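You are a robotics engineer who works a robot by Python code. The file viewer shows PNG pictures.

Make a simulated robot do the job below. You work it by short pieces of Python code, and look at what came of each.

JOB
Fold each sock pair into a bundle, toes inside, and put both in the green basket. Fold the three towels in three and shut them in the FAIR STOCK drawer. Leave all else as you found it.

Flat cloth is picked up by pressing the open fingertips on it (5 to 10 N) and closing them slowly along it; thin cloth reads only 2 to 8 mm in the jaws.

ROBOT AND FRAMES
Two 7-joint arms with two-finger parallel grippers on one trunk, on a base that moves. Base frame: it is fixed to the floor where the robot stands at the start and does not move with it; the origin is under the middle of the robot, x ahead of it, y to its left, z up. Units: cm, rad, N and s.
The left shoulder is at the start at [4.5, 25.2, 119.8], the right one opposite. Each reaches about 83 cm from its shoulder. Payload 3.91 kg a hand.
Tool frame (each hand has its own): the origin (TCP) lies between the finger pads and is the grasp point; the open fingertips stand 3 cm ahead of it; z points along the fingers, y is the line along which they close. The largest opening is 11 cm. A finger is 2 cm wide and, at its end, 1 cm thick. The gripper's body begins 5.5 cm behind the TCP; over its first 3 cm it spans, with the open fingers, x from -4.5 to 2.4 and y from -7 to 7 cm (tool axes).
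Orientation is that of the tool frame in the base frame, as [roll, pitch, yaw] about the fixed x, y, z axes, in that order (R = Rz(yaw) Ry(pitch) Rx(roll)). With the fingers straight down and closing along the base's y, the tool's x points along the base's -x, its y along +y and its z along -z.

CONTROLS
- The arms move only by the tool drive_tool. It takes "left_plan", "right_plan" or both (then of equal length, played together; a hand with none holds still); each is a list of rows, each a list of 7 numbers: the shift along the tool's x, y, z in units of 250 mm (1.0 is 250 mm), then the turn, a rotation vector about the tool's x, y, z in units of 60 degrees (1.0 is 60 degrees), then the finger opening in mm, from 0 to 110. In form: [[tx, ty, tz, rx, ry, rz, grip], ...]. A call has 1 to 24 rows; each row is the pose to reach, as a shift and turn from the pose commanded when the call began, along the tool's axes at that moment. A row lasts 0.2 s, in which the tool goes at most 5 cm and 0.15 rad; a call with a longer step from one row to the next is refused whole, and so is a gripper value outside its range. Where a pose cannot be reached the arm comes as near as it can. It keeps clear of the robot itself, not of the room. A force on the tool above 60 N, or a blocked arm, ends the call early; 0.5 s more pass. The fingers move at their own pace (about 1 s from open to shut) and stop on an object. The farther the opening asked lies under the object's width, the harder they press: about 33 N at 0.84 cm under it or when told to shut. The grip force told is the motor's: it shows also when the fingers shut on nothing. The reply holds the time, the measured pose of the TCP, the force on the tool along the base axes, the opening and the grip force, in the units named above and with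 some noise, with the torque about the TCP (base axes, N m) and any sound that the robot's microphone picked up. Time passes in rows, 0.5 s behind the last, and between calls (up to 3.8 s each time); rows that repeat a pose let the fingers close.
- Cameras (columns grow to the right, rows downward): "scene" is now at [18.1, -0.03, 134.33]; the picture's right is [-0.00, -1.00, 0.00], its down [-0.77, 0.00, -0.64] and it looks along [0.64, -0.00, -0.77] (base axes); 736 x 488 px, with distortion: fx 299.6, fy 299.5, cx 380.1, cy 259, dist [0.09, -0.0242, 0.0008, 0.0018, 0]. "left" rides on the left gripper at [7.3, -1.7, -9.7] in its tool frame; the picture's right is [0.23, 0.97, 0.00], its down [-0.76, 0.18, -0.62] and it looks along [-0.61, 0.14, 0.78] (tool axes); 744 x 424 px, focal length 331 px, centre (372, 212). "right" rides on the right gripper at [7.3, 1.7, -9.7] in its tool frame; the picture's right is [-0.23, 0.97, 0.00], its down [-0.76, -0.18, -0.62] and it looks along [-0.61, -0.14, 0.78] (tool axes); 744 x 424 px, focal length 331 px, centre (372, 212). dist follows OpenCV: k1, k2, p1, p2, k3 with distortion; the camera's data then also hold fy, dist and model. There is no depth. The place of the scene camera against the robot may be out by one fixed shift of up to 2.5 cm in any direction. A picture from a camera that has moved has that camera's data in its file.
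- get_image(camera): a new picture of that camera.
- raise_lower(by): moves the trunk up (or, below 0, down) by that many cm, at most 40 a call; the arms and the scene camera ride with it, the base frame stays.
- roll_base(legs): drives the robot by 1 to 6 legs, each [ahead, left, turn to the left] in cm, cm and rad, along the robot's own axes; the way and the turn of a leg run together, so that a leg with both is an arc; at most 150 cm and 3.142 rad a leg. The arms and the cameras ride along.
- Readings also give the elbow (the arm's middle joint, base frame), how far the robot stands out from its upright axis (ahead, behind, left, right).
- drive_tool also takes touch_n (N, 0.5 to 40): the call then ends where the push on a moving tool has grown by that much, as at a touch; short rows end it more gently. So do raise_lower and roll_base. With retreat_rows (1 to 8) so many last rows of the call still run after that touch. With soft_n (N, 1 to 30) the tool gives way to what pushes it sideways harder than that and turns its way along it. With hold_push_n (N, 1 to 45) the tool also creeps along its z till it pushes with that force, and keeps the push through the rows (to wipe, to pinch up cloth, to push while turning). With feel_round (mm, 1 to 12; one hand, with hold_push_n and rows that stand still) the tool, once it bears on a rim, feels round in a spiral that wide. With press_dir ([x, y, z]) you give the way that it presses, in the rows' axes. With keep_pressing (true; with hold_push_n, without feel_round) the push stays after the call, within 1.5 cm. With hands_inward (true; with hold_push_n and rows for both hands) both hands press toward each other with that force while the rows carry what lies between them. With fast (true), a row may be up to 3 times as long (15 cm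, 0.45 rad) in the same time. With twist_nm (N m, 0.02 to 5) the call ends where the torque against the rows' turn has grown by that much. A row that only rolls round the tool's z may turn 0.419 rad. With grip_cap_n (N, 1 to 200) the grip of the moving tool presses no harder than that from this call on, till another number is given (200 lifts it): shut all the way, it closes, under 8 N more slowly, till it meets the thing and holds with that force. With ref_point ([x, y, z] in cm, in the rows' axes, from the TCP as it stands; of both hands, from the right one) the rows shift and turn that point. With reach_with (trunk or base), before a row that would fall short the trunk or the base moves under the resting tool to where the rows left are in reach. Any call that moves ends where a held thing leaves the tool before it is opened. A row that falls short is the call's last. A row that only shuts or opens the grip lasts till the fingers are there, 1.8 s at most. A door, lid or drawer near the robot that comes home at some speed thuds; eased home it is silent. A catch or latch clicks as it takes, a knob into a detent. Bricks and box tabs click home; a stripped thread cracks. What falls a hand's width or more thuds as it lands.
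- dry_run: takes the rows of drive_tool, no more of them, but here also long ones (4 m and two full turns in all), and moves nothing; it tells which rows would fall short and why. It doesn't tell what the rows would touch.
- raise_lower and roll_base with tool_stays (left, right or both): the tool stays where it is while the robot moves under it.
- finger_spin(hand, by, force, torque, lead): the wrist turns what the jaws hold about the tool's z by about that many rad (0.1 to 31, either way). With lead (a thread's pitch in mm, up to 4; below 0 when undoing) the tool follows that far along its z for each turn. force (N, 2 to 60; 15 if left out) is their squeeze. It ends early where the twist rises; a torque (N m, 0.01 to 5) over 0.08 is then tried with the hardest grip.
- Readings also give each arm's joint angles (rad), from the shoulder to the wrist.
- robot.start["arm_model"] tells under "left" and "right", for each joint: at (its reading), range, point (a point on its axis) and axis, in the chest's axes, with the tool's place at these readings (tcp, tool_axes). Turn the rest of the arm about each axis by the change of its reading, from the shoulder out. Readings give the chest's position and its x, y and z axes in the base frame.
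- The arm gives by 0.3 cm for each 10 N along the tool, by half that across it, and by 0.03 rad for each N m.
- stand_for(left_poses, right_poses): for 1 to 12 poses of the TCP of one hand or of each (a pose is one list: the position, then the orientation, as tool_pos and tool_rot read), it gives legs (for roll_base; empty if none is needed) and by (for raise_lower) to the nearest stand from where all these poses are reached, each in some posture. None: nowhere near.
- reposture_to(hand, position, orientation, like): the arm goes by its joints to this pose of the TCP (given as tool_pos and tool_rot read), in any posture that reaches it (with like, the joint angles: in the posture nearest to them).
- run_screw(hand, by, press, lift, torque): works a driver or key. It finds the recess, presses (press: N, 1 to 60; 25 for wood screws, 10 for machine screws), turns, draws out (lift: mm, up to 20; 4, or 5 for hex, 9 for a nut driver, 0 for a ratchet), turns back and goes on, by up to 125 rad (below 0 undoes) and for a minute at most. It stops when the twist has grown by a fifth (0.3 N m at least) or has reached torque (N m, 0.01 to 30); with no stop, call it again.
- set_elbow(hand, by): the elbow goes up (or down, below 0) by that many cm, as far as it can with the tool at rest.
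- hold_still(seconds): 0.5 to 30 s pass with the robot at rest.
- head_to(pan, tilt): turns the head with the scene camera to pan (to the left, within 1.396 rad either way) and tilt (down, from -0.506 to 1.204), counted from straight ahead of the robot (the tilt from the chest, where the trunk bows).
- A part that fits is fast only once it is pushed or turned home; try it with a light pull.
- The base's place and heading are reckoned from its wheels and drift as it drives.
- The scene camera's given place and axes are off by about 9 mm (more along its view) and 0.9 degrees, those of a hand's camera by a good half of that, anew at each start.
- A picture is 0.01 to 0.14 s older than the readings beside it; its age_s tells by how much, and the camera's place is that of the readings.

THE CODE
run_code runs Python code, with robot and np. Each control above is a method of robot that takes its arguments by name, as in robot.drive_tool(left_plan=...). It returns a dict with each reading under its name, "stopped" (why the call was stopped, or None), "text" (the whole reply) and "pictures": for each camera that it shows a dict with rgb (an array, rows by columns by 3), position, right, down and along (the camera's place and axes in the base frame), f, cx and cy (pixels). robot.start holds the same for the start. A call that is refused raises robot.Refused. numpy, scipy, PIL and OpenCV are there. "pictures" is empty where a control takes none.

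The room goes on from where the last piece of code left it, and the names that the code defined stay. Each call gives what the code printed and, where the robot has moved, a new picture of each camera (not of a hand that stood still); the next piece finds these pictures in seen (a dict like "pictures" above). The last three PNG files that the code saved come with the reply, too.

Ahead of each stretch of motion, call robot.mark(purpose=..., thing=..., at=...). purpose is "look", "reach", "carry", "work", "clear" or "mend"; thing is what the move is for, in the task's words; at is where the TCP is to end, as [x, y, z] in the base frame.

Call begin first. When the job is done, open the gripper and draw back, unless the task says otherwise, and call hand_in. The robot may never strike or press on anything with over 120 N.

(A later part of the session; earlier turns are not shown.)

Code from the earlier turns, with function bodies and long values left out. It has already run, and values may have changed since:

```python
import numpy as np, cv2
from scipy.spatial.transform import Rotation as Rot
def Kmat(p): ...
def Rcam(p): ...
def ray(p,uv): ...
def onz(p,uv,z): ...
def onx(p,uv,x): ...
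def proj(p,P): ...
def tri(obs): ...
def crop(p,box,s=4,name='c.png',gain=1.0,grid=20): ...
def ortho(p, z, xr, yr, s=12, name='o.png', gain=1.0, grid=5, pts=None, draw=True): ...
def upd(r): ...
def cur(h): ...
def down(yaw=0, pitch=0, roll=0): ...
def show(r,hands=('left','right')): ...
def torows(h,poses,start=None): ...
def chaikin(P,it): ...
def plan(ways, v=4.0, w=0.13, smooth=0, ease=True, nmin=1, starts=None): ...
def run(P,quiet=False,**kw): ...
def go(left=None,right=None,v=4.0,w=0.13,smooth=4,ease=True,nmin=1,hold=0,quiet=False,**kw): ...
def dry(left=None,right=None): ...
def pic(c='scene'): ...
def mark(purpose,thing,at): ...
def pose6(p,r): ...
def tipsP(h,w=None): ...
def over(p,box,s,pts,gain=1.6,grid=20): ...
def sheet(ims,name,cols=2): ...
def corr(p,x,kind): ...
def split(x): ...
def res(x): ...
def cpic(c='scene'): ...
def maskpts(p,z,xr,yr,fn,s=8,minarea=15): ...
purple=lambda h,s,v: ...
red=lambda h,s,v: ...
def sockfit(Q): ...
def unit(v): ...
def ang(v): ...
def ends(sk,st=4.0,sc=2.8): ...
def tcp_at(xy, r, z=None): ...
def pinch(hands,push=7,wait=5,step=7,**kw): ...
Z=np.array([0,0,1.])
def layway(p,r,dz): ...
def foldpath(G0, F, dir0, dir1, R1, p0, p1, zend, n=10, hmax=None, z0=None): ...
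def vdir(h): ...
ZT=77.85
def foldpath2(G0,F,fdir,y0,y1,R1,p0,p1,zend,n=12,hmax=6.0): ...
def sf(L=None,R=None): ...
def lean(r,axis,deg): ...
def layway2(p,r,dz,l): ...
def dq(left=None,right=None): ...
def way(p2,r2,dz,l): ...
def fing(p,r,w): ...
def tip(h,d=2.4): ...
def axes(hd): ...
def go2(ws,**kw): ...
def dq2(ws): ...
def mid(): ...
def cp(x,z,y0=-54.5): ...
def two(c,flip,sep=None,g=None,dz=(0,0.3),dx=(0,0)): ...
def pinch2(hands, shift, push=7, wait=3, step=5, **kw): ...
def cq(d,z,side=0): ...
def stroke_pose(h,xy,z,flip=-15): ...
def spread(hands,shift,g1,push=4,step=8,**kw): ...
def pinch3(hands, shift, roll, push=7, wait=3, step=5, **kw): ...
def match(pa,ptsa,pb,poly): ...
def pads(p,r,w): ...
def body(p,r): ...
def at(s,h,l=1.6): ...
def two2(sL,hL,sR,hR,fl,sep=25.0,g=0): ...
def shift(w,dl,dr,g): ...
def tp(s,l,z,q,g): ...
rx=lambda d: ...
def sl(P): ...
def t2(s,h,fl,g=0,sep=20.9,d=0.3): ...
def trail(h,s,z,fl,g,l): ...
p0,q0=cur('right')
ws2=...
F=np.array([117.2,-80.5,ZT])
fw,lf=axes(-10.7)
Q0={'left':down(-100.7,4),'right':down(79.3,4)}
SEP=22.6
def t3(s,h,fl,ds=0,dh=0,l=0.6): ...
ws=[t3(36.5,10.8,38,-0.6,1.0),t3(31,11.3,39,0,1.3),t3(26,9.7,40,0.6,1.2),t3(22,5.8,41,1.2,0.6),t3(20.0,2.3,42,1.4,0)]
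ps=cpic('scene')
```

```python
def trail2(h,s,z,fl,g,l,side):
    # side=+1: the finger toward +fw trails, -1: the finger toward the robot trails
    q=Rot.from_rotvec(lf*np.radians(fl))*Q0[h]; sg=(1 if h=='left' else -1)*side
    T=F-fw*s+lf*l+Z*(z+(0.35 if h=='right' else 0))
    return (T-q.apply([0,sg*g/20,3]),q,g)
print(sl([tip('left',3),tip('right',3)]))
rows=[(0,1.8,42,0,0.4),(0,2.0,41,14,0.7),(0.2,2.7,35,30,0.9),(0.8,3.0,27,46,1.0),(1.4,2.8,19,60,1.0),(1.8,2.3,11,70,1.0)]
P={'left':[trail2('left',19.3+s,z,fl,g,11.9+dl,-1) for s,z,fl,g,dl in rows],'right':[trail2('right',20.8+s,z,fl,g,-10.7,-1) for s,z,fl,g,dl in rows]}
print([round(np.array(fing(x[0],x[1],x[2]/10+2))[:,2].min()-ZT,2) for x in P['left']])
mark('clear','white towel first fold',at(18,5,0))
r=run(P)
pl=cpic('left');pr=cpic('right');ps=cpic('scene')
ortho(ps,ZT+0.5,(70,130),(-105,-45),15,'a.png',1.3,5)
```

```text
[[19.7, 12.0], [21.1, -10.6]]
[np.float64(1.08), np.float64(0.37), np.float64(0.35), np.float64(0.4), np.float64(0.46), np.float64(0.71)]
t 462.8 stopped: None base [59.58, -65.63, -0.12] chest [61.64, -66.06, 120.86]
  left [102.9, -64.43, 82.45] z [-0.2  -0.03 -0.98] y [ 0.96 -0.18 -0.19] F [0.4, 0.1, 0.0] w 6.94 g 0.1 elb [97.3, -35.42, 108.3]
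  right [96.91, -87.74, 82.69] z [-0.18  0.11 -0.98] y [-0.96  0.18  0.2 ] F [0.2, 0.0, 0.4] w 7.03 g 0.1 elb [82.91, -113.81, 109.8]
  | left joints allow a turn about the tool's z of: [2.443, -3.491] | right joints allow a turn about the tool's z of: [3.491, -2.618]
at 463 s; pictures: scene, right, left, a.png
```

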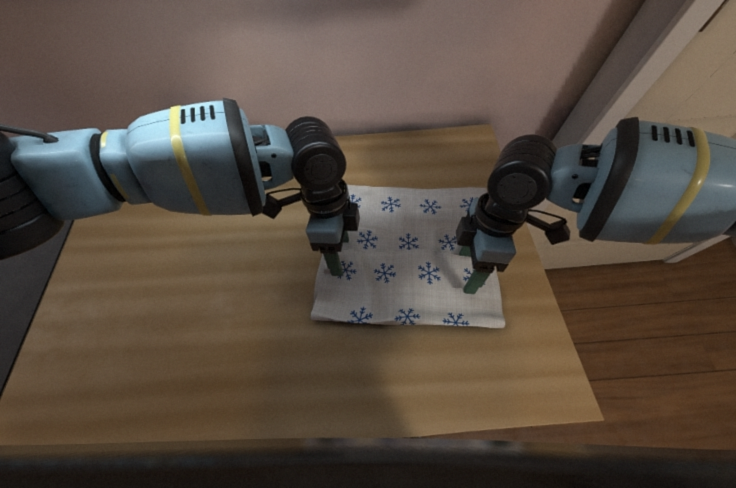

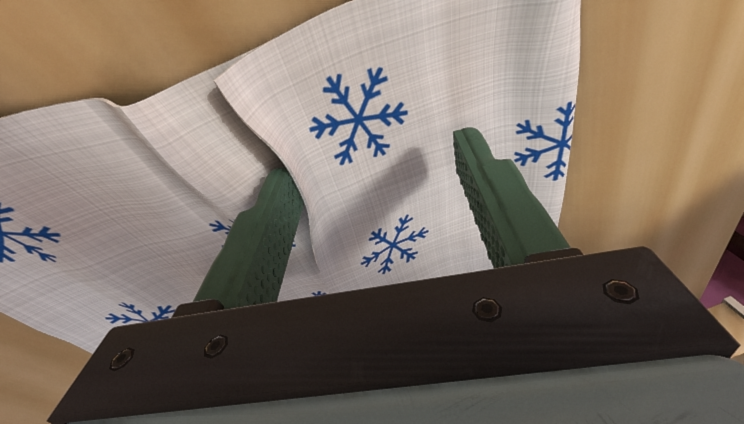

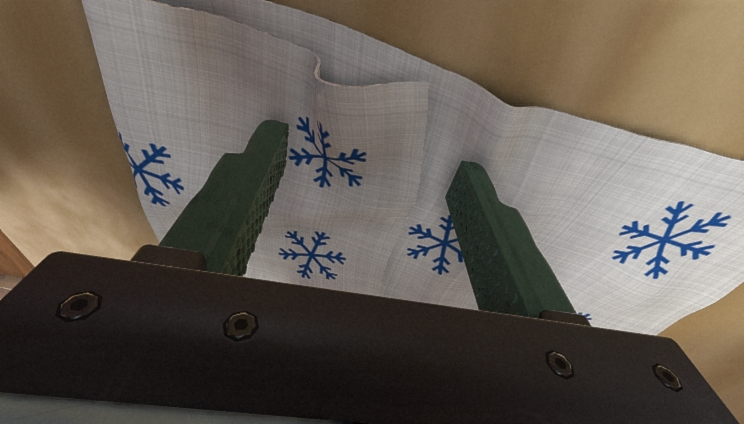

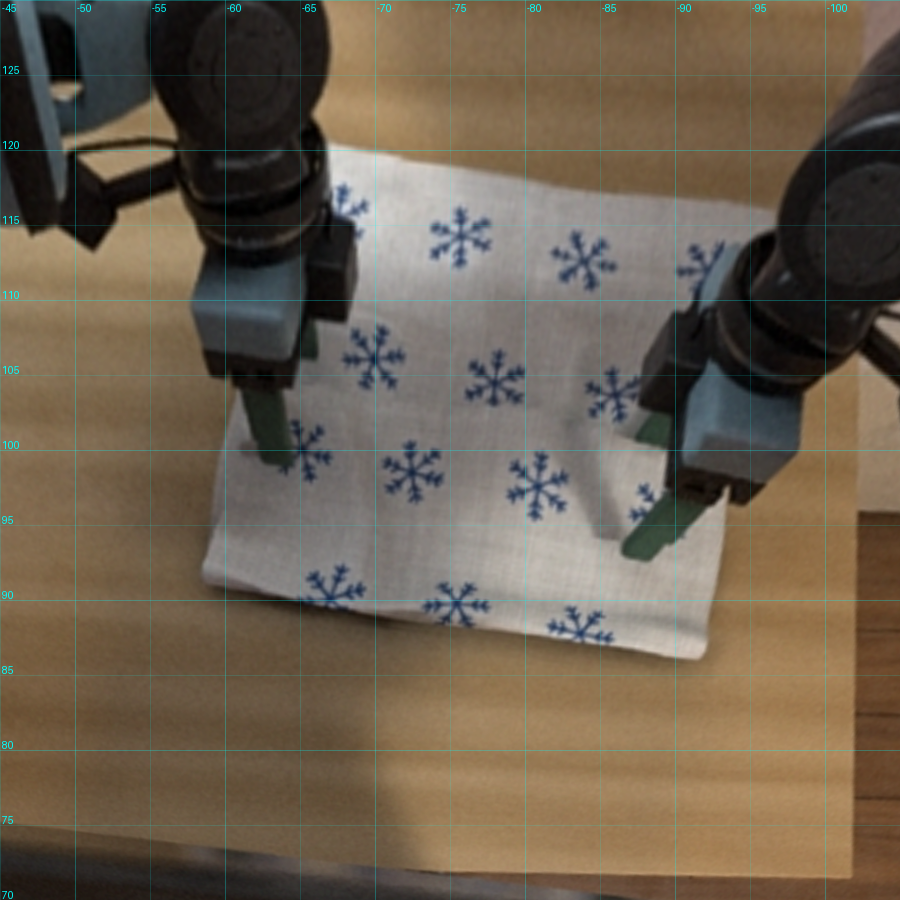

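```python
F=np.array([118.5,-80.7,ZT]); fw,lf=axes(-9.3)
L=cur('left');R=cur('right')
qL=down(-9.3-90,8)*rx(2.0); qR=down(-9.3+90,4)*rx(-2.0)
gL=tp(1.9,10.5,ZT+0.4,qL,46); gR=tp(1.9,-10.5,ZT+0.7,qR,46)
wl=[(L[0]+fw*0.6+Z*1.5,L[1],70),(L[0]+fw*4+Z*3.2,down(-99.3,6),60),tp(2.2,10.6,80.6,qL,46)]
wr=[(R[0]+fw*0.8+Z*1.5,R[1],70),(R[0]+fw*4+Z*3.2,down(80.7,4),60),tp(2.2,-10.6,80.9,qR,46)]
print(dq(wl+[gL],wr+[gR]))
mark('reach','white towel far hem',at(2.2,6,0))
r=go(left=wl,right=wr,v=3,smooth=2)
pl=cpic('left');pr=cpic('right');ps=cpic('scene')
ortho(ps,ZT+0.5,(70,130),(-105,-45),15,'a.png',1.3,5)
sheet([over(pl,(220,60,540,260),3,proj(pl,np.array(pads(gL[0]-Z*0.4,qL,4.6))),gain=1.1),over(pr,(220,60,540,260),3,proj(pr,np.array(pads(gR[0]-Z*0.7,qR,4.6))),gain=1.1)],'b.png',1)
```

```text
OK
t 465.0 stopped: None base [59.58, -65.63, -0.12] chest [61.61, -66.05, 120.89]
  left [118.21, -69.48, 83.61] z [-0.06 -0.13 -0.99] y [ 0.99 -0.17 -0.04] F [0.3, 0.2, 0.1] w 4.76 g 0.0 elb [98.01, -45.99, 109.7]
  right [114.68, -91.05, 84.0] z [-0.02  0.08 -1.  ] y [-0.99  0.16  0.03] F [-0.1, -0.3, 0.5] w 4.76 g 0.1 elb [88.7, -106.39, 110.7]
  | left joints allow a turn about the tool's z of: [2.094, -3.84] | right joints allow a turn about the tool's z of: [3.84, -2.094]
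at 465 s; pictures: scene, right, left, a.png, b.png
```

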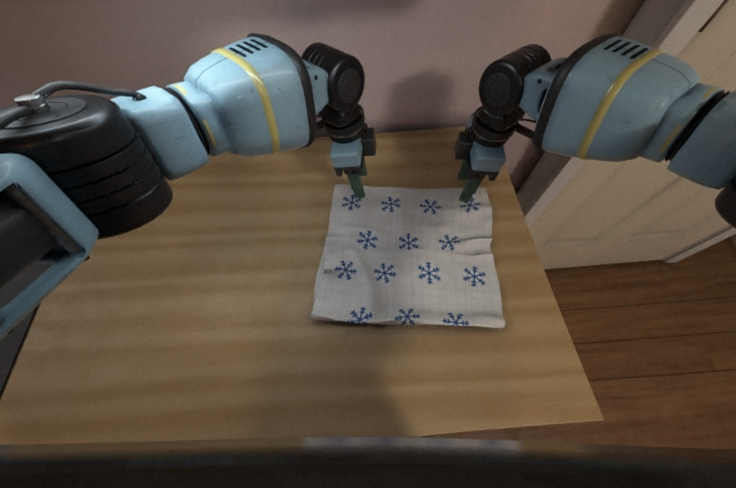

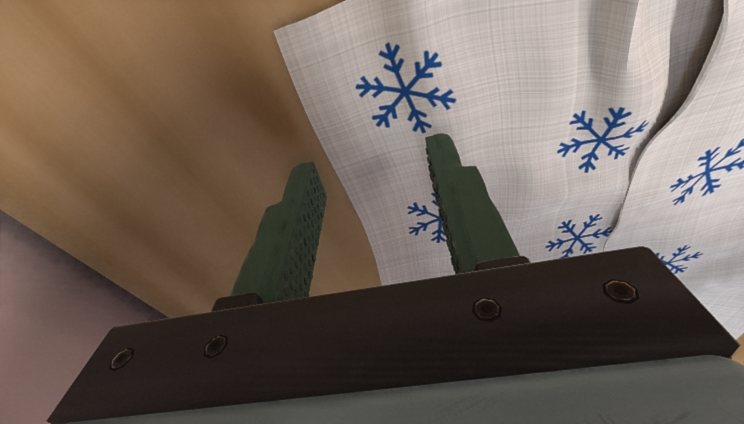

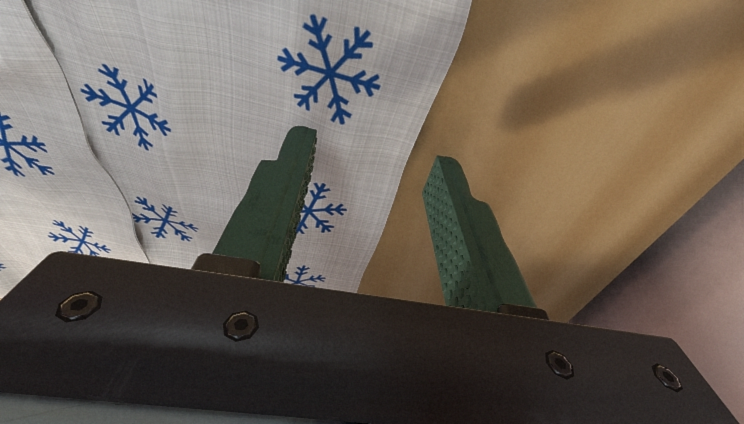

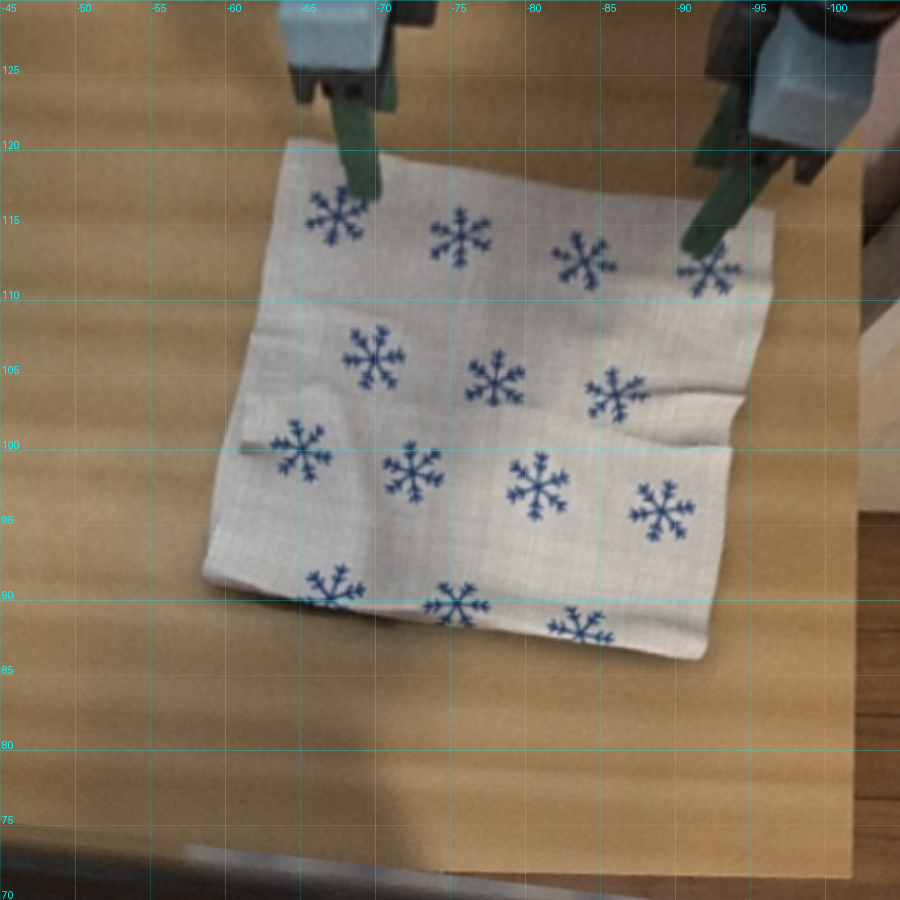

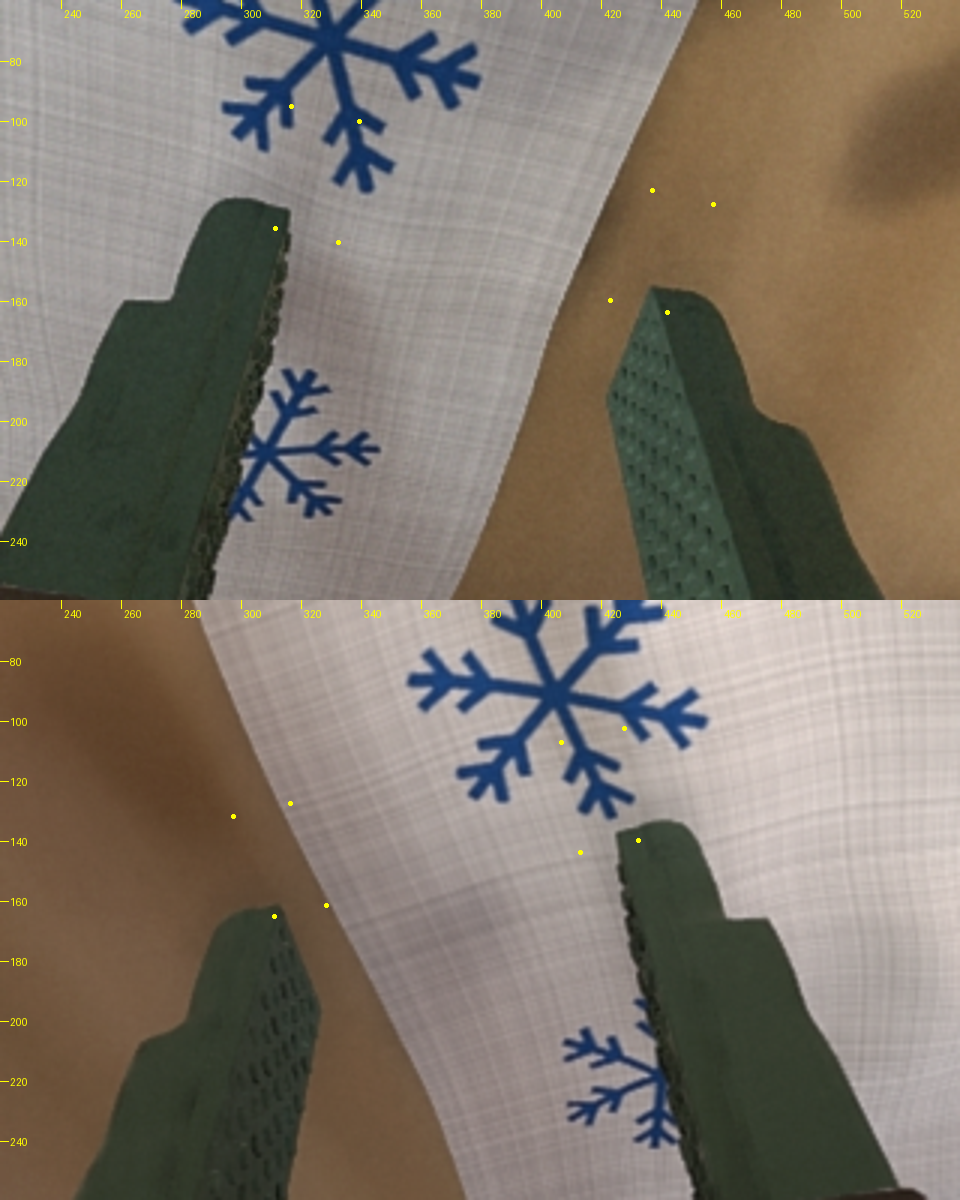

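```python
gL=tp(2.15,10.5,ZT+0.35,qL,46); gR=tp(1.25,-10.5,ZT+0.65,qR,46)
mark('reach','white towel far hem',at(2,3.3,0))
r=go(left=[gL],right=[gR],v=1.5,quiet=True)
mark('work','white towel far hem',at(4,3,0))
r=pinch3(['left','right'],{'left':-fw*2.2,'right':-fw*2.2},{'left':3,'right':-3},push=8,wait=3,step=6)
pl=cpic('left');pr=cpic('right');ps=cpic('scene')
ortho(ps,ZT+0.5,(70,130),(-105,-45),15,'a.png',1.3,5)
print('grips',sl([tip('left'),tip('right')]))
```

```text
t 468.7 stopped: None base [59.58, -65.63, -0.12] chest [61.62, -66.06, 120.88]
  left [116.21, -69.52, 80.92] z [-0.1  -0.13 -0.99] y [ 0.98 -0.18 -0.08] F [2.0, -1.5, 6.7] w 0.28 g 33.6 elb [97.41, -45.91, 107.89]
  right [113.9, -90.7, 81.39] z [-0.07  0.08 -0.99] y [-0.98  0.15  0.08] F [4.5, 0.1, 6.2] w 0.5 g 4.5 elb [88.71, -105.29, 109.09]
  | left joints allow a turn about the tool's z of: [2.094, -3.84] | right joints allow a turn about the tool's z of: [3.84, -2.094]
grips [[4.3, 10.3], [3.1, -10.4]]
at 469 s; pictures: scene, right, left, a.png
```

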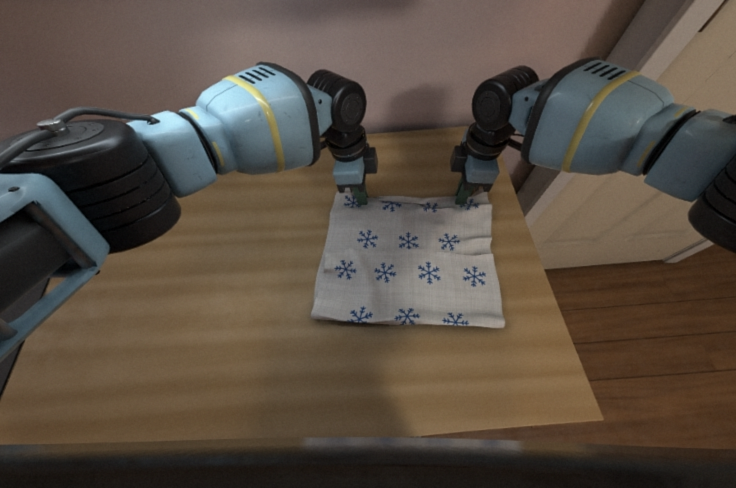

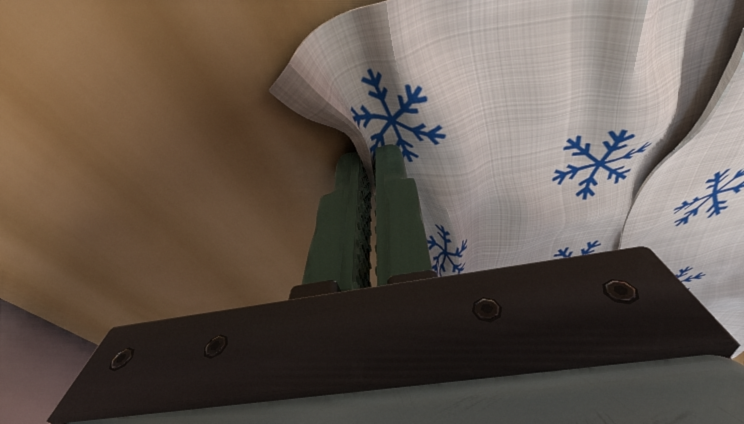

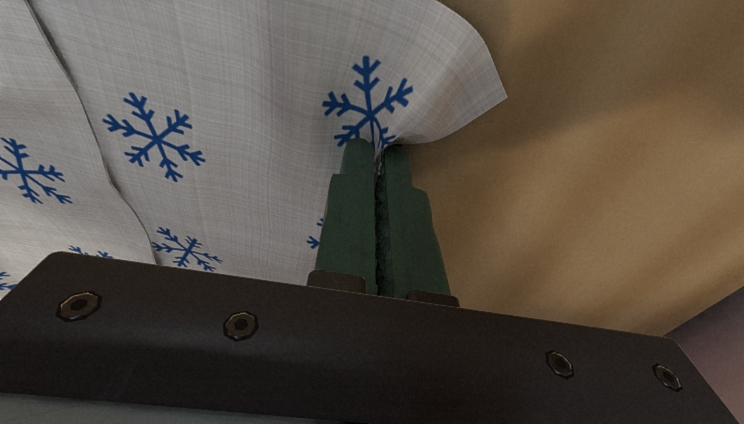

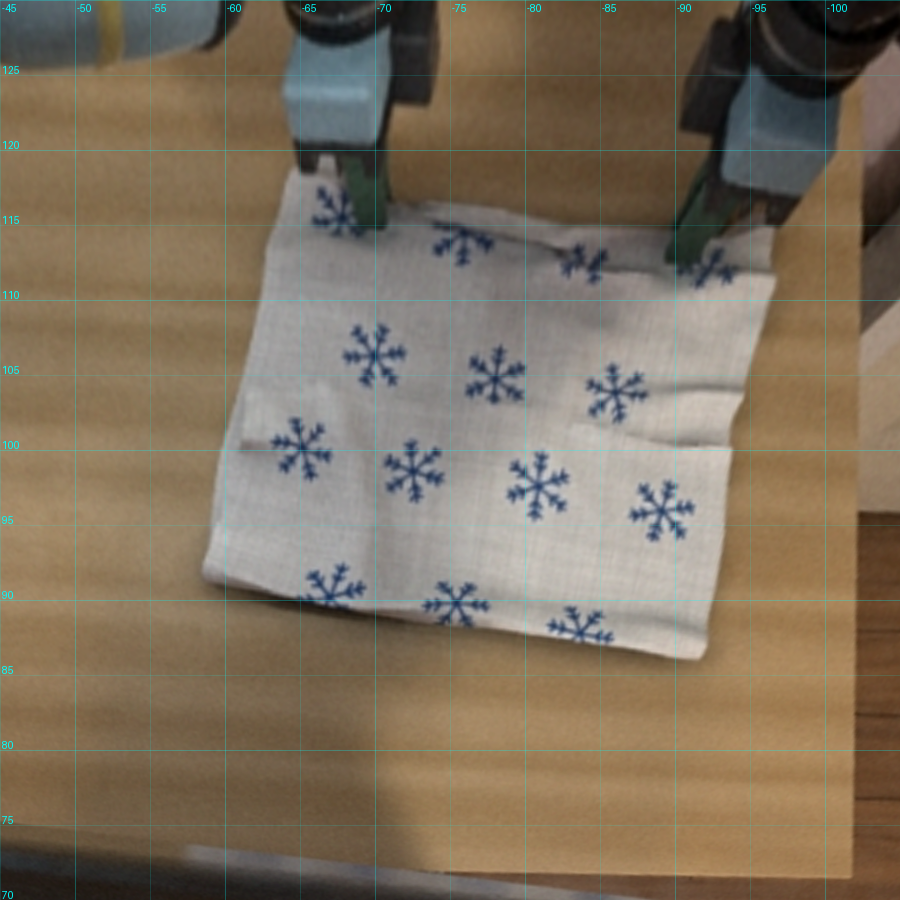

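```python
Q0={'left':cur('left')[1],'right':cur('right')[1]}
def t2(s,h,fl,g=0,sep=20.8,d=0.2): return two(at(s,h,0),fl,sep,g,dx=(d/2,-d/2))
ws=[t2(3.5,1.7,0,d=-1.0),t2(5.3,5.3,-6,d=-0.7),t2(10,9,-15,d=-0.3),t2(15.7,10.2,-25),t2(21,8.3,-34),t2(24.2,4.7,-40),t2(25.2,2.3,-42)]
print(dq2(ws),[round(body(x[0],x[1])[:,2].min()-ZT,1) for x in ws[-1]])
mark('work','white towel second fold',at(25,4,0))
r=go2(ws,v=2.3)
pl=cpic('left');pr=cpic('right');ps=cpic('scene')
ortho(ps,ZT+0.7,(70,130),(-105,-45),15,'a.png',1.3,5)
```

```text
OK [np.float64(4.0), np.float64(4.5)]
t 472.2 stopped: None base [59.58, -65.63, -0.12] chest [61.67, -66.08, 120.87]
  left [94.02, -65.83, 81.82] z [ 0.56 -0.23 -0.79] y [ 0.79 -0.14  0.6 ] F [0.5, -0.3, -0.1] w 0.28 g 33.0 elb [94.2, -33.3, 103.18]
  right [90.14, -86.81, 82.12] z [ 0.6  -0.03 -0.8 ] y [-0.79  0.12 -0.6 ] F [1.1, 0.5, 1.1] w 0.25 g 33.1 elb [76.79, -116.11, 104.91]
  | left joints allow a turn about the tool's z of: [4.014, -4.014] | right joints allow a turn about the tool's z of: [4.363, -3.84]
at 472 s; pictures: scene, right, left, a.png
```

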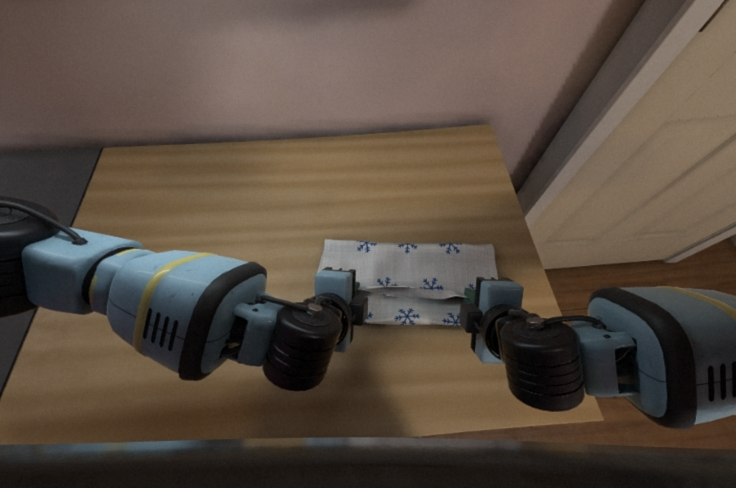

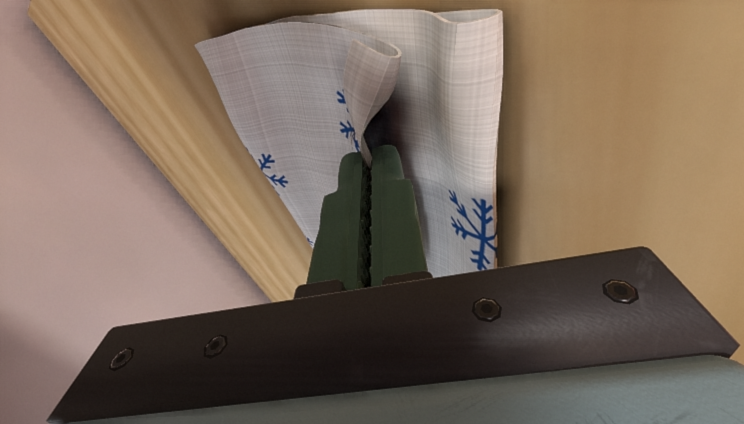

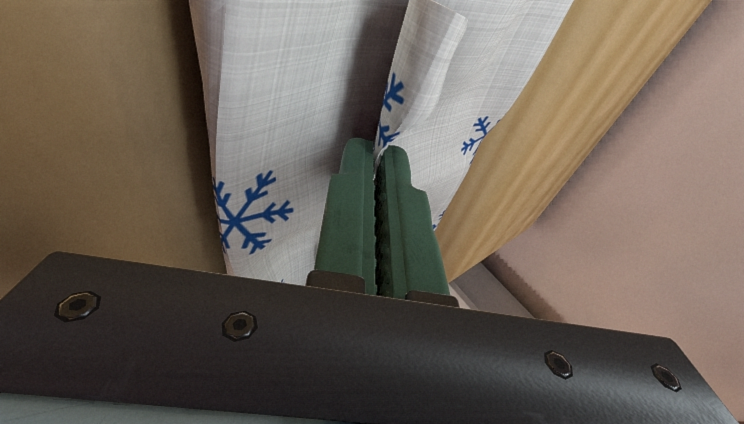

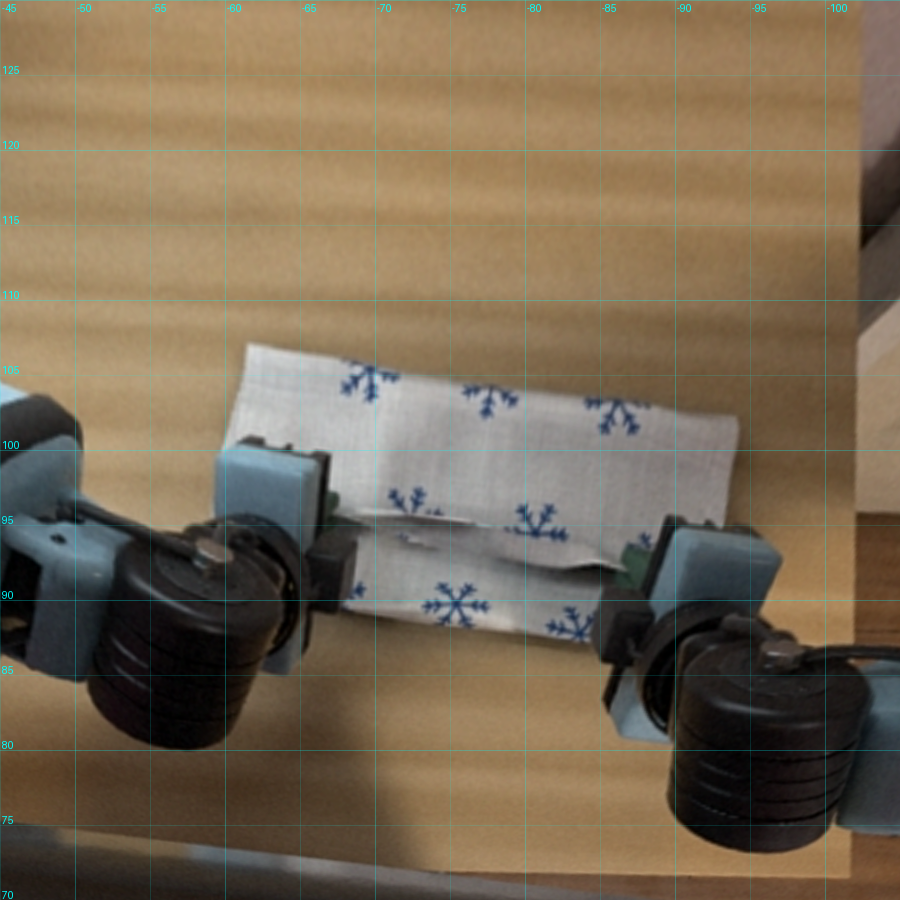

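```python
rows=[(25.3,1.9,-42,0),(25.3,2.2,-41,14),(25.1,2.9,-35,30),(24.5,3.2,-27,46),(23.9,2.9,-19,58),(23.5,2.3,-11,66)]
P={'left':[trail2('left',s,z,fl,g,10.4,1) for s,z,fl,g in rows],'right':[trail2('right',s+0.7,z,fl,g,-10.4,1) for s,z,fl,g in rows]}
print([round(np.array(fing(x[0],x[1],x[2]/10+2))[:,2].min()-ZT,2) for x in P['left']])
mark('clear','white towel second fold',at(26,5,0))
r=run(P)
pl=cpic('left');pr=cpic('right');ps=cpic('scene')
ortho(ps,ZT+0.7,(70,130),(-105,-45),15,'a.png',1.3,5)
```

```text
[np.float64(1.19), np.float64(0.67), np.float64(0.76), np.float64(0.94), np.float64(1.07), np.float64(1.31)]
t 473.9 stopped: None base [59.58, -65.63, -0.12] chest [61.66, -66.09, 120.84]
  left [93.48, -65.58, 82.83] z [ 0.08 -0.17 -0.98] y [ 0.98 -0.18  0.11] F [0.1, 0.3, 0.1] w 6.61 g 0.2 elb [95.8, -32.19, 106.6]
  right [89.33, -86.75, 83.09] z [ 0.12  0.05 -0.99] y [-0.98  0.15 -0.11] F [-0.1, -0.1, 0.9] w 6.64 g 0.1 elb [78.81, -116.71, 108.57]
  | left joints allow a turn about the tool's z of: [3.665, -4.014] | right joints allow a turn about the tool's z of: [4.014, -3.491]
at 474 s; pictures: scene, right, left, a.png
```

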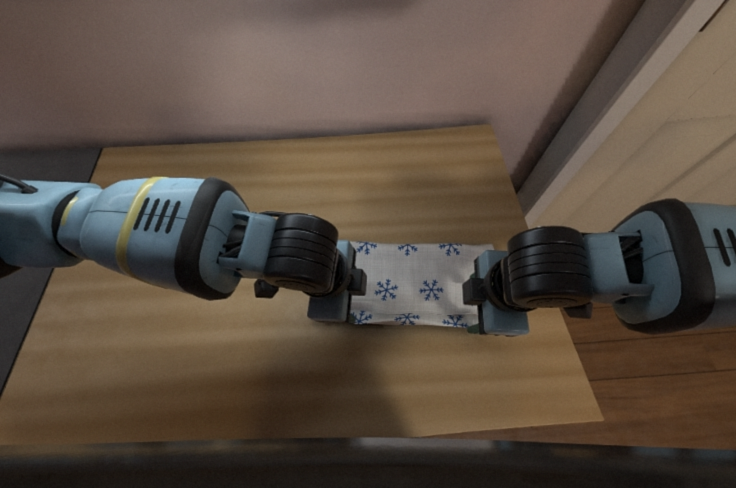

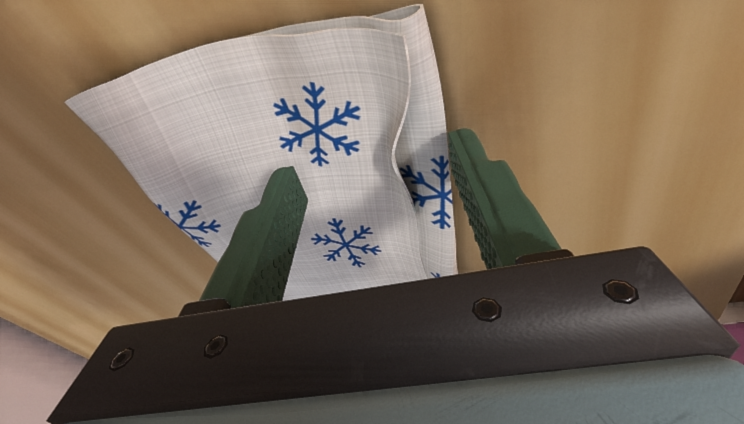

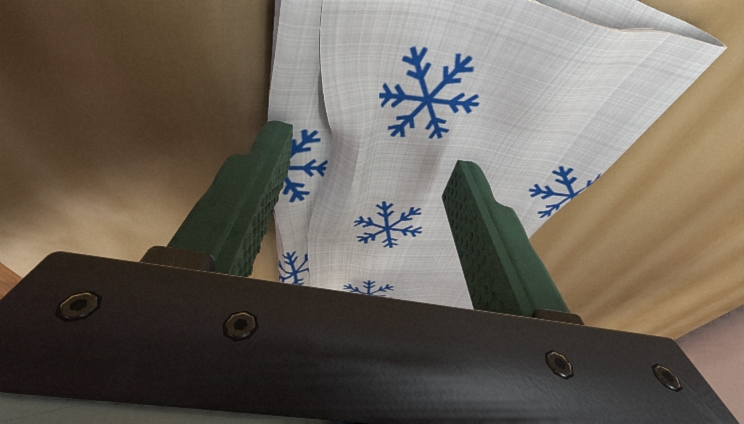

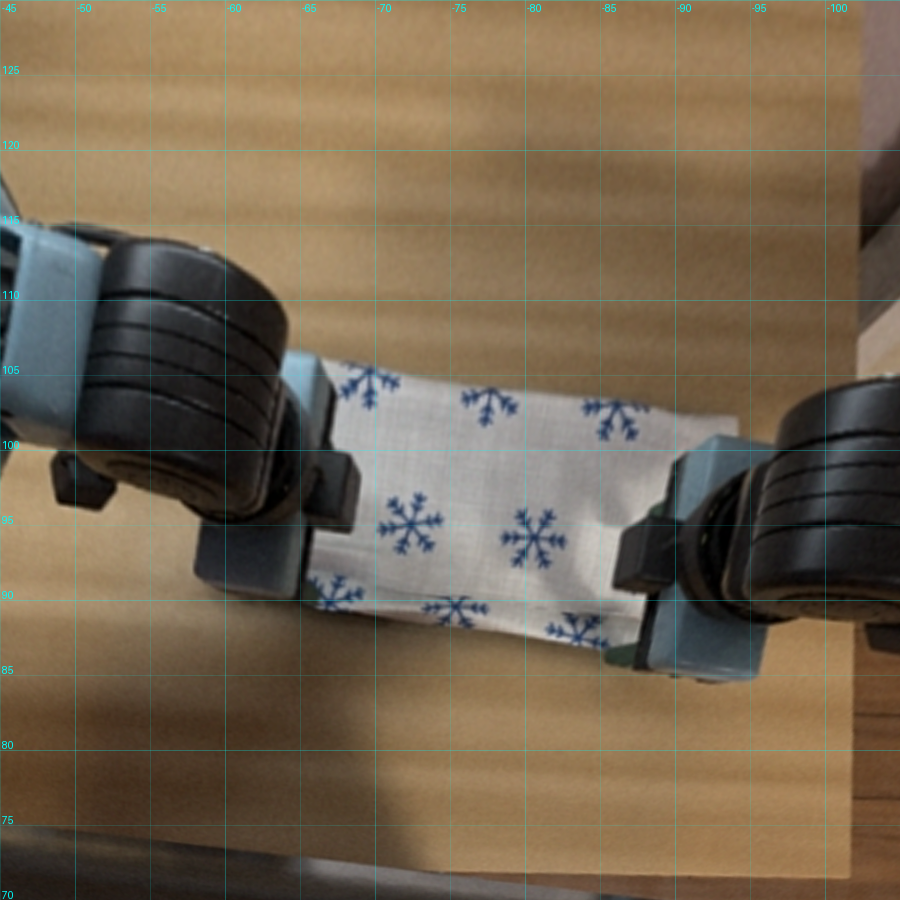

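```python
L=cur('left');R=cur('right')
qL=down(-9.3,3)*rx(2.8); qR=down(-9.3,3)*rx(-2.8)
wl=[(L[0]-fw*0.4+Z*1.2,L[1],64),(L[0]+Z*2.8+lf*1.5,Rot.from_rotvec([0,0,0.3])*L[1],64),tp(22.5,14.5,82.3,qL,64)]
wr=[(R[0]-fw*0.4+Z*1.2,R[1],64),(R[0]+Z*2.8-lf*1.2,Rot.from_rotvec([0,0,-0.3])*R[1],64),tp(22.5,-13.6,82.6,qR,64)]
print(dq(wl,wr))
mark('reach','folded white towel ends',at(22.5,7,0))
r=go(left=wl,right=wr,v=3,w=0.14,smooth=2)
pl=cpic('left');pr=cpic('right');ps=cpic('scene')
ortho(ps,ZT+0.7,(70,130),(-105,-45),15,'a.png',1.3,5)
```

```text
OK
t 477.0 stopped: None base [59.58, -65.63, -0.12] chest [61.66, -66.07, 120.82]
  left [98.56, -62.48, 85.26] z [ 0.05 -0.05 -1.  ] y [ 0.16  0.99 -0.05] F [0.3, 0.1, 0.1] w 6.33 g 0.0 elb [93.49, -30.89, 103.19]
  right [93.98, -90.51, 85.66] z [ 0.06  0.04 -1.  ] y [0.15 0.99 0.05] F [0.1, 0.2, 0.6] w 6.33 g 0.0 elb [77.01, -117.51, 107.61]
  | left joints allow a turn about the tool's z of: [4.538, -2.094] | right joints allow a turn about the tool's z of: [2.094, -4.538]
at 477 s; pictures: scene, right, left, a.png
```

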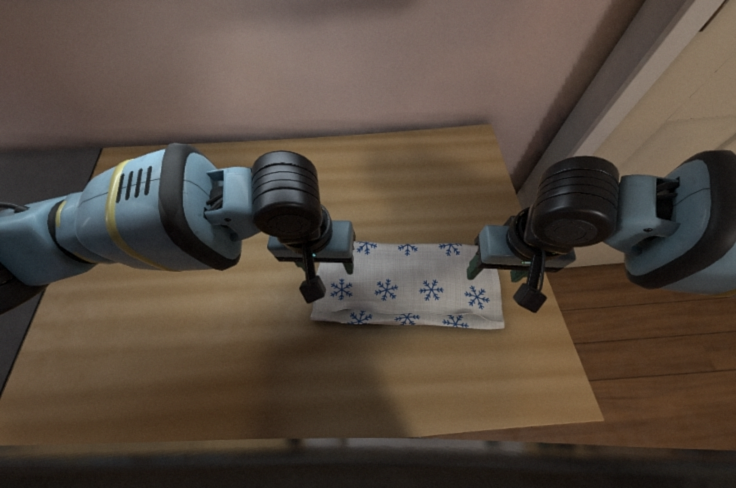

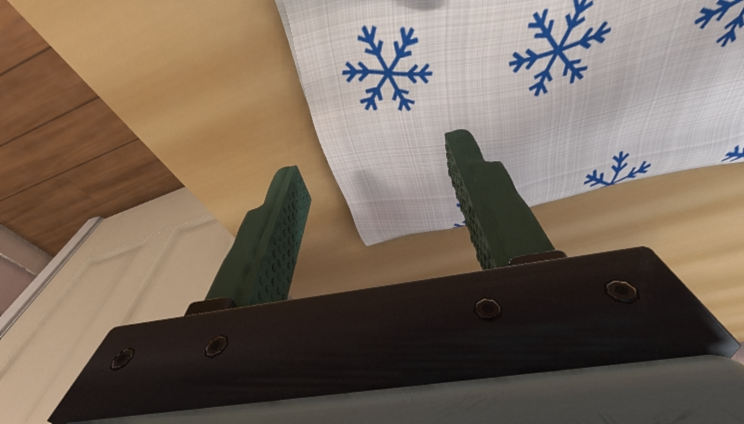

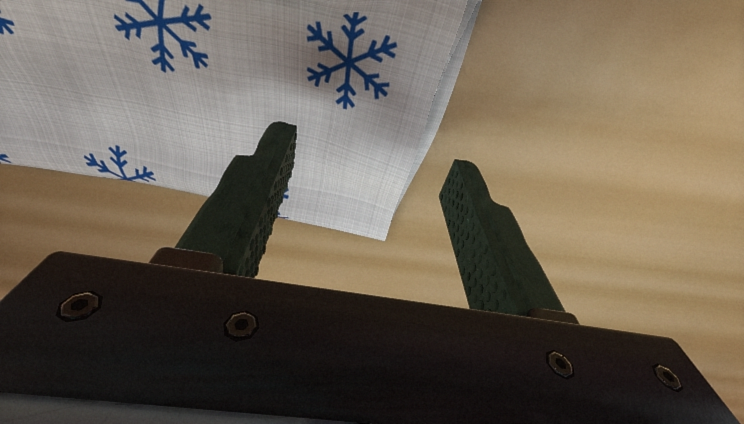

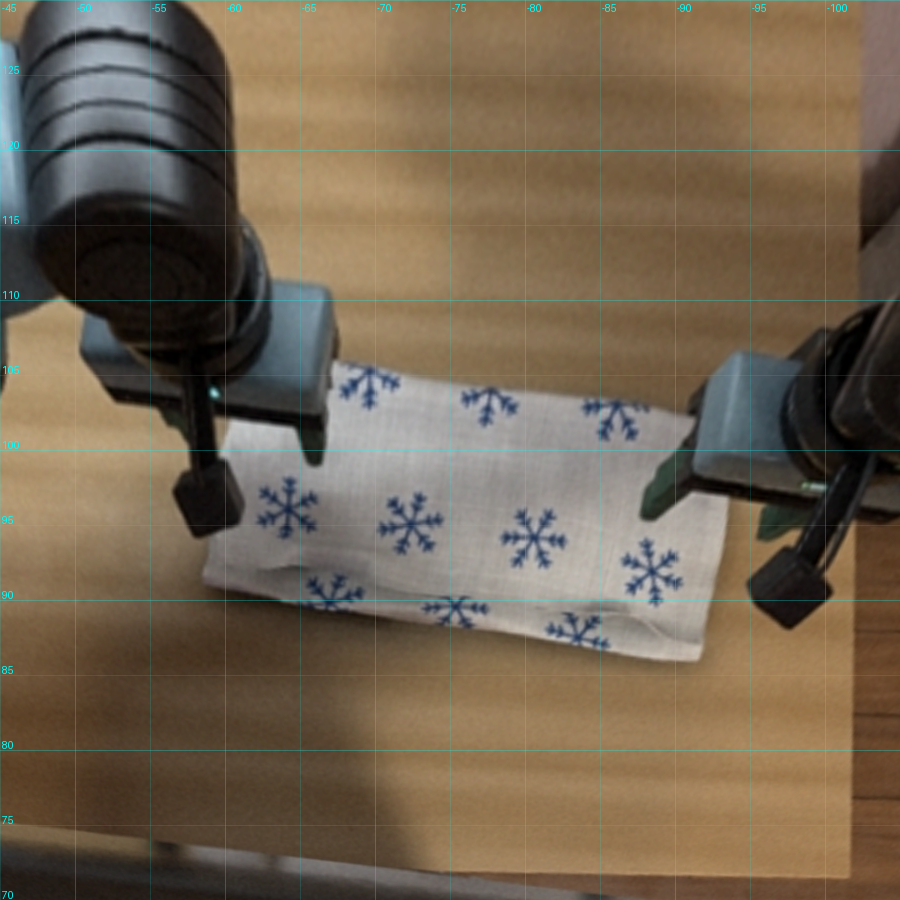

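```python
for z in (0.1,0.6):
    print('left',sl(onz(pl,[(483,0),(455,80),(425,160),(385,241)],ZT+z)),'right',sl(onz(pr,[(275,0),(300,85),(328,160),(365,246)],ZT+z)))
```

```text
left [[28.4, 17.6], [25.2, 17.7], [20.6, 17.8], [13.7, 17.3]] right [[28.9, -16.1], [25.2, -16.4], [20.7, -16.4], [12.9, -16.0]]
left [[28.5, 17.4], [25.3, 17.6], [20.9, 17.7], [14.2, 17.2]] right [[28.9, -16.0], [25.3, -16.3], [20.9, -16.3], [13.4, -15.9]]
at 477 s; pictures: none, as the robot has not moved
```

```python
gL=tp(22.6,17.75+0.5-3.2,ZT+0.55,qL,64); gR=tp(22.4,-16.4-0.5+3.2,ZT+0.85,qR,64)
mark('reach','folded white towel ends',at(22.5,3.4,0))
r=go(left=[gL],right=[gR],v=1.8,quiet=True)
mark('work','folded white towel ends',at(22.5,3,0))
r=pinch3(['left','right'],{'left':-lf*3.0,'right':lf*3.0},{'left':3,'right':-3},push=8,wait=3,step=7,grip_cap_n=20)
```

```text
t 481.4 stopped: None base [59.58, -65.63, -0.122] chest [61.61, -66.05, 120.8]
  left [97.99, -64.95, 80.91] z [ 0.03 -0.11 -0.99] y [ 0.17  0.98 -0.1 ] F [0.7, 2.2, 7.0] w 0.95 g 15.3 elb [92.58, -32.4, 101.0]
  right [94.54, -87.98, 81.34] z [ 0.07  0.09 -0.99] y [0.16 0.98 0.1 ] F [-0.8, -1.9, 6.8] w 1.29 g 15.6 elb [77.29, -115.81, 104.89]
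  | left joints allow a turn about the tool's z of: [4.712, -2.443] | right joints allow a turn about the tool's z of: [2.618, -4.712]
at 482 s; pictures: scene, right, left
```

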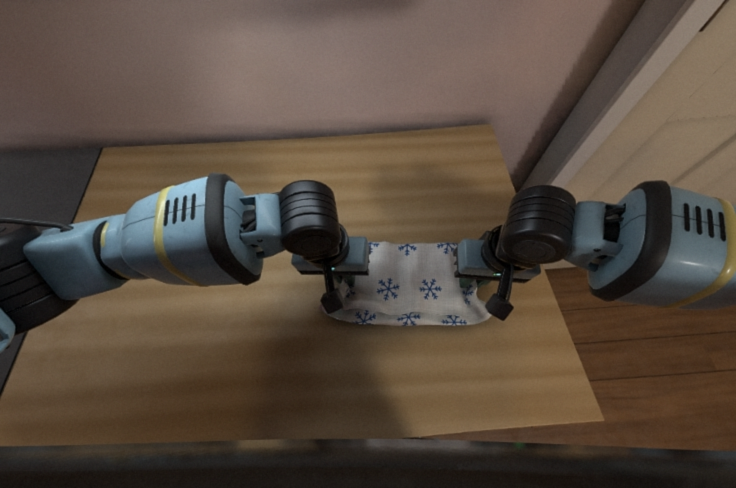

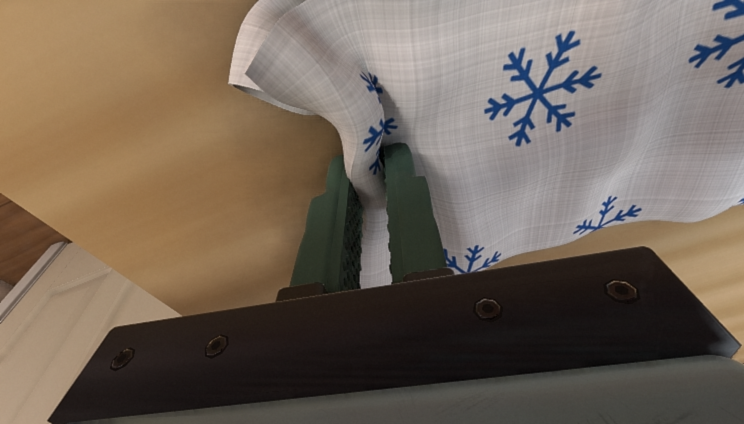

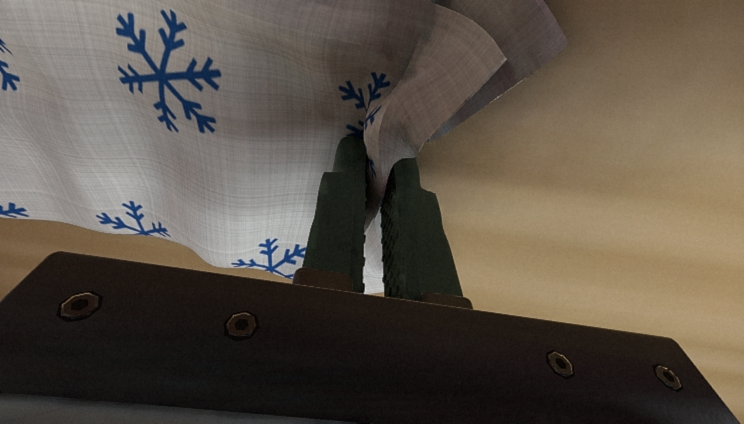

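```python
Q0={'left':cur('left')[1],'right':cur('right')[1]}
c0=mid(); sep0=np.linalg.norm(tip('left')-tip('right')); print(c0,sep0)
w1=two(c0+Z*0.6,0,sep0,0,dz=(-0.15,0.15)); w2=two(c0+Z*4.5+lf*0.5,0,sep0+0.2,0,dz=(-0.15,0.15))
dr=Rot.from_rotvec([0,0,np.radians(-6.9+9.3)]); Q0={h:dr*Q0[h] for h in Q0}; fw,lf=axes(-6.9); SEP=sep0+0.3
w3=two([96.5,-67,89.5],0,SEP,0)
mark('carry','white towel',[96.5,-67,92])
r=run({'left':[w1[0]]*2,'right':[w1[1]]*2},quiet=True)
r=go2([w2,w3],v=2.2)
```

```text
[ 96.38 -76.48  78.74] 22.797028638017476
t 484.7 stopped: None base [59.58, -65.63, -0.122] chest [61.67, -66.07, 120.81]
  left [97.7, -55.29, 91.82] z [ 0.04 -0.11 -0.99] y [ 0.13  0.99 -0.1 ] F [0.4, -0.1, -0.2] w 0.59 g 19.2 elb [91.4, -23.09, 106.9]
  right [94.99, -78.65, 92.18] z [ 0.06  0.1  -0.99] y [0.12 0.99 0.1 ] F [-0.3, 0.4, 0.2] w 0.92 g 18.6 elb [84.89, -109.7, 106.72]
  | left joints allow a turn about the tool's z of: [4.363, -1.745] | right joints allow a turn about the tool's z of: [1.745, -4.538]
at 485 s; pictures: scene, right, left
```

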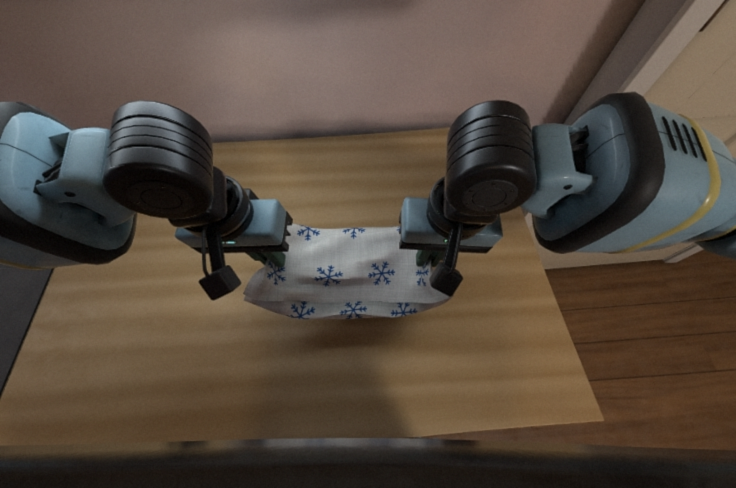

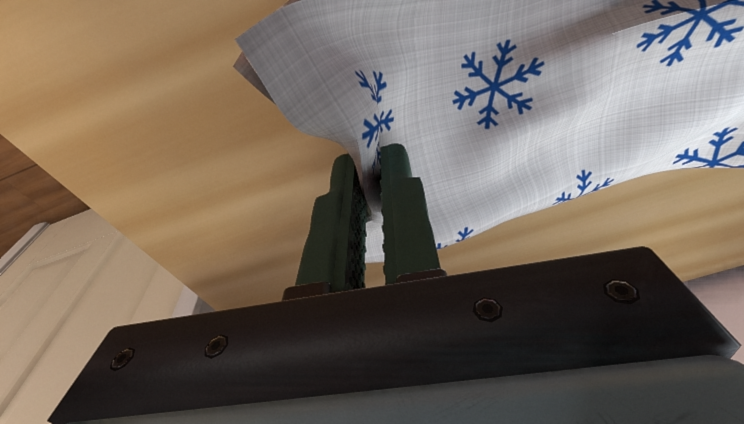

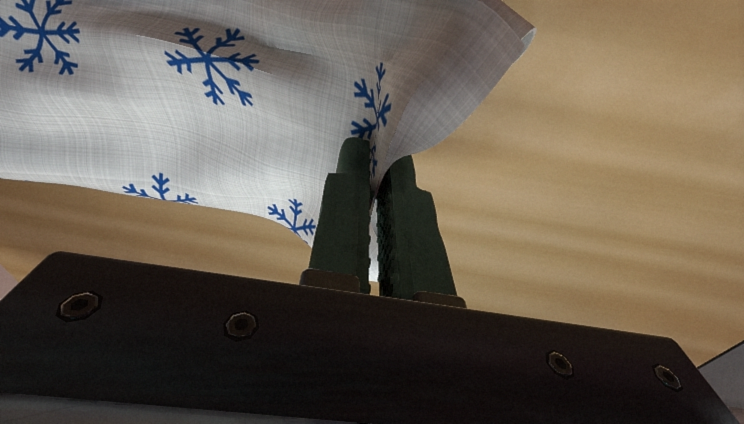

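```python
mark('carry','white towel to FAIR STOCK drawer',[57,15,92])
r=upd(robot.roll_base(legs=[[-38.8,17.5,0.125],[-0.5,59,0]])); show(r)
ps=cpic('scene');pl=cpic('left');pr=cpic('right')
crop(ps,(170,190,530,410),3,'a.png',2.0,20)
```

```text
t 492.8 stopped: None base [20.83, 11.68, 0.001] chest [23.43, 11.69, 120.83]
  left [57.85, 26.8, 91.8] z [ 0.05 -0.1  -0.99] y [ 0.    0.99 -0.1 ] F [0.4, 0.0, -0.4] w 0.59 g 18.5 elb [47.7, 57.98, 106.88]
  right [58.06, 3.25, 92.14] z [ 0.05  0.1  -0.99] y [-0.    0.99  0.1 ] F [0.2, 0.2, 0.2] w 0.92 g 18.3 elb [51.8, -28.81, 106.71]
at 493 s; pictures: scene, right, left, a.png
```

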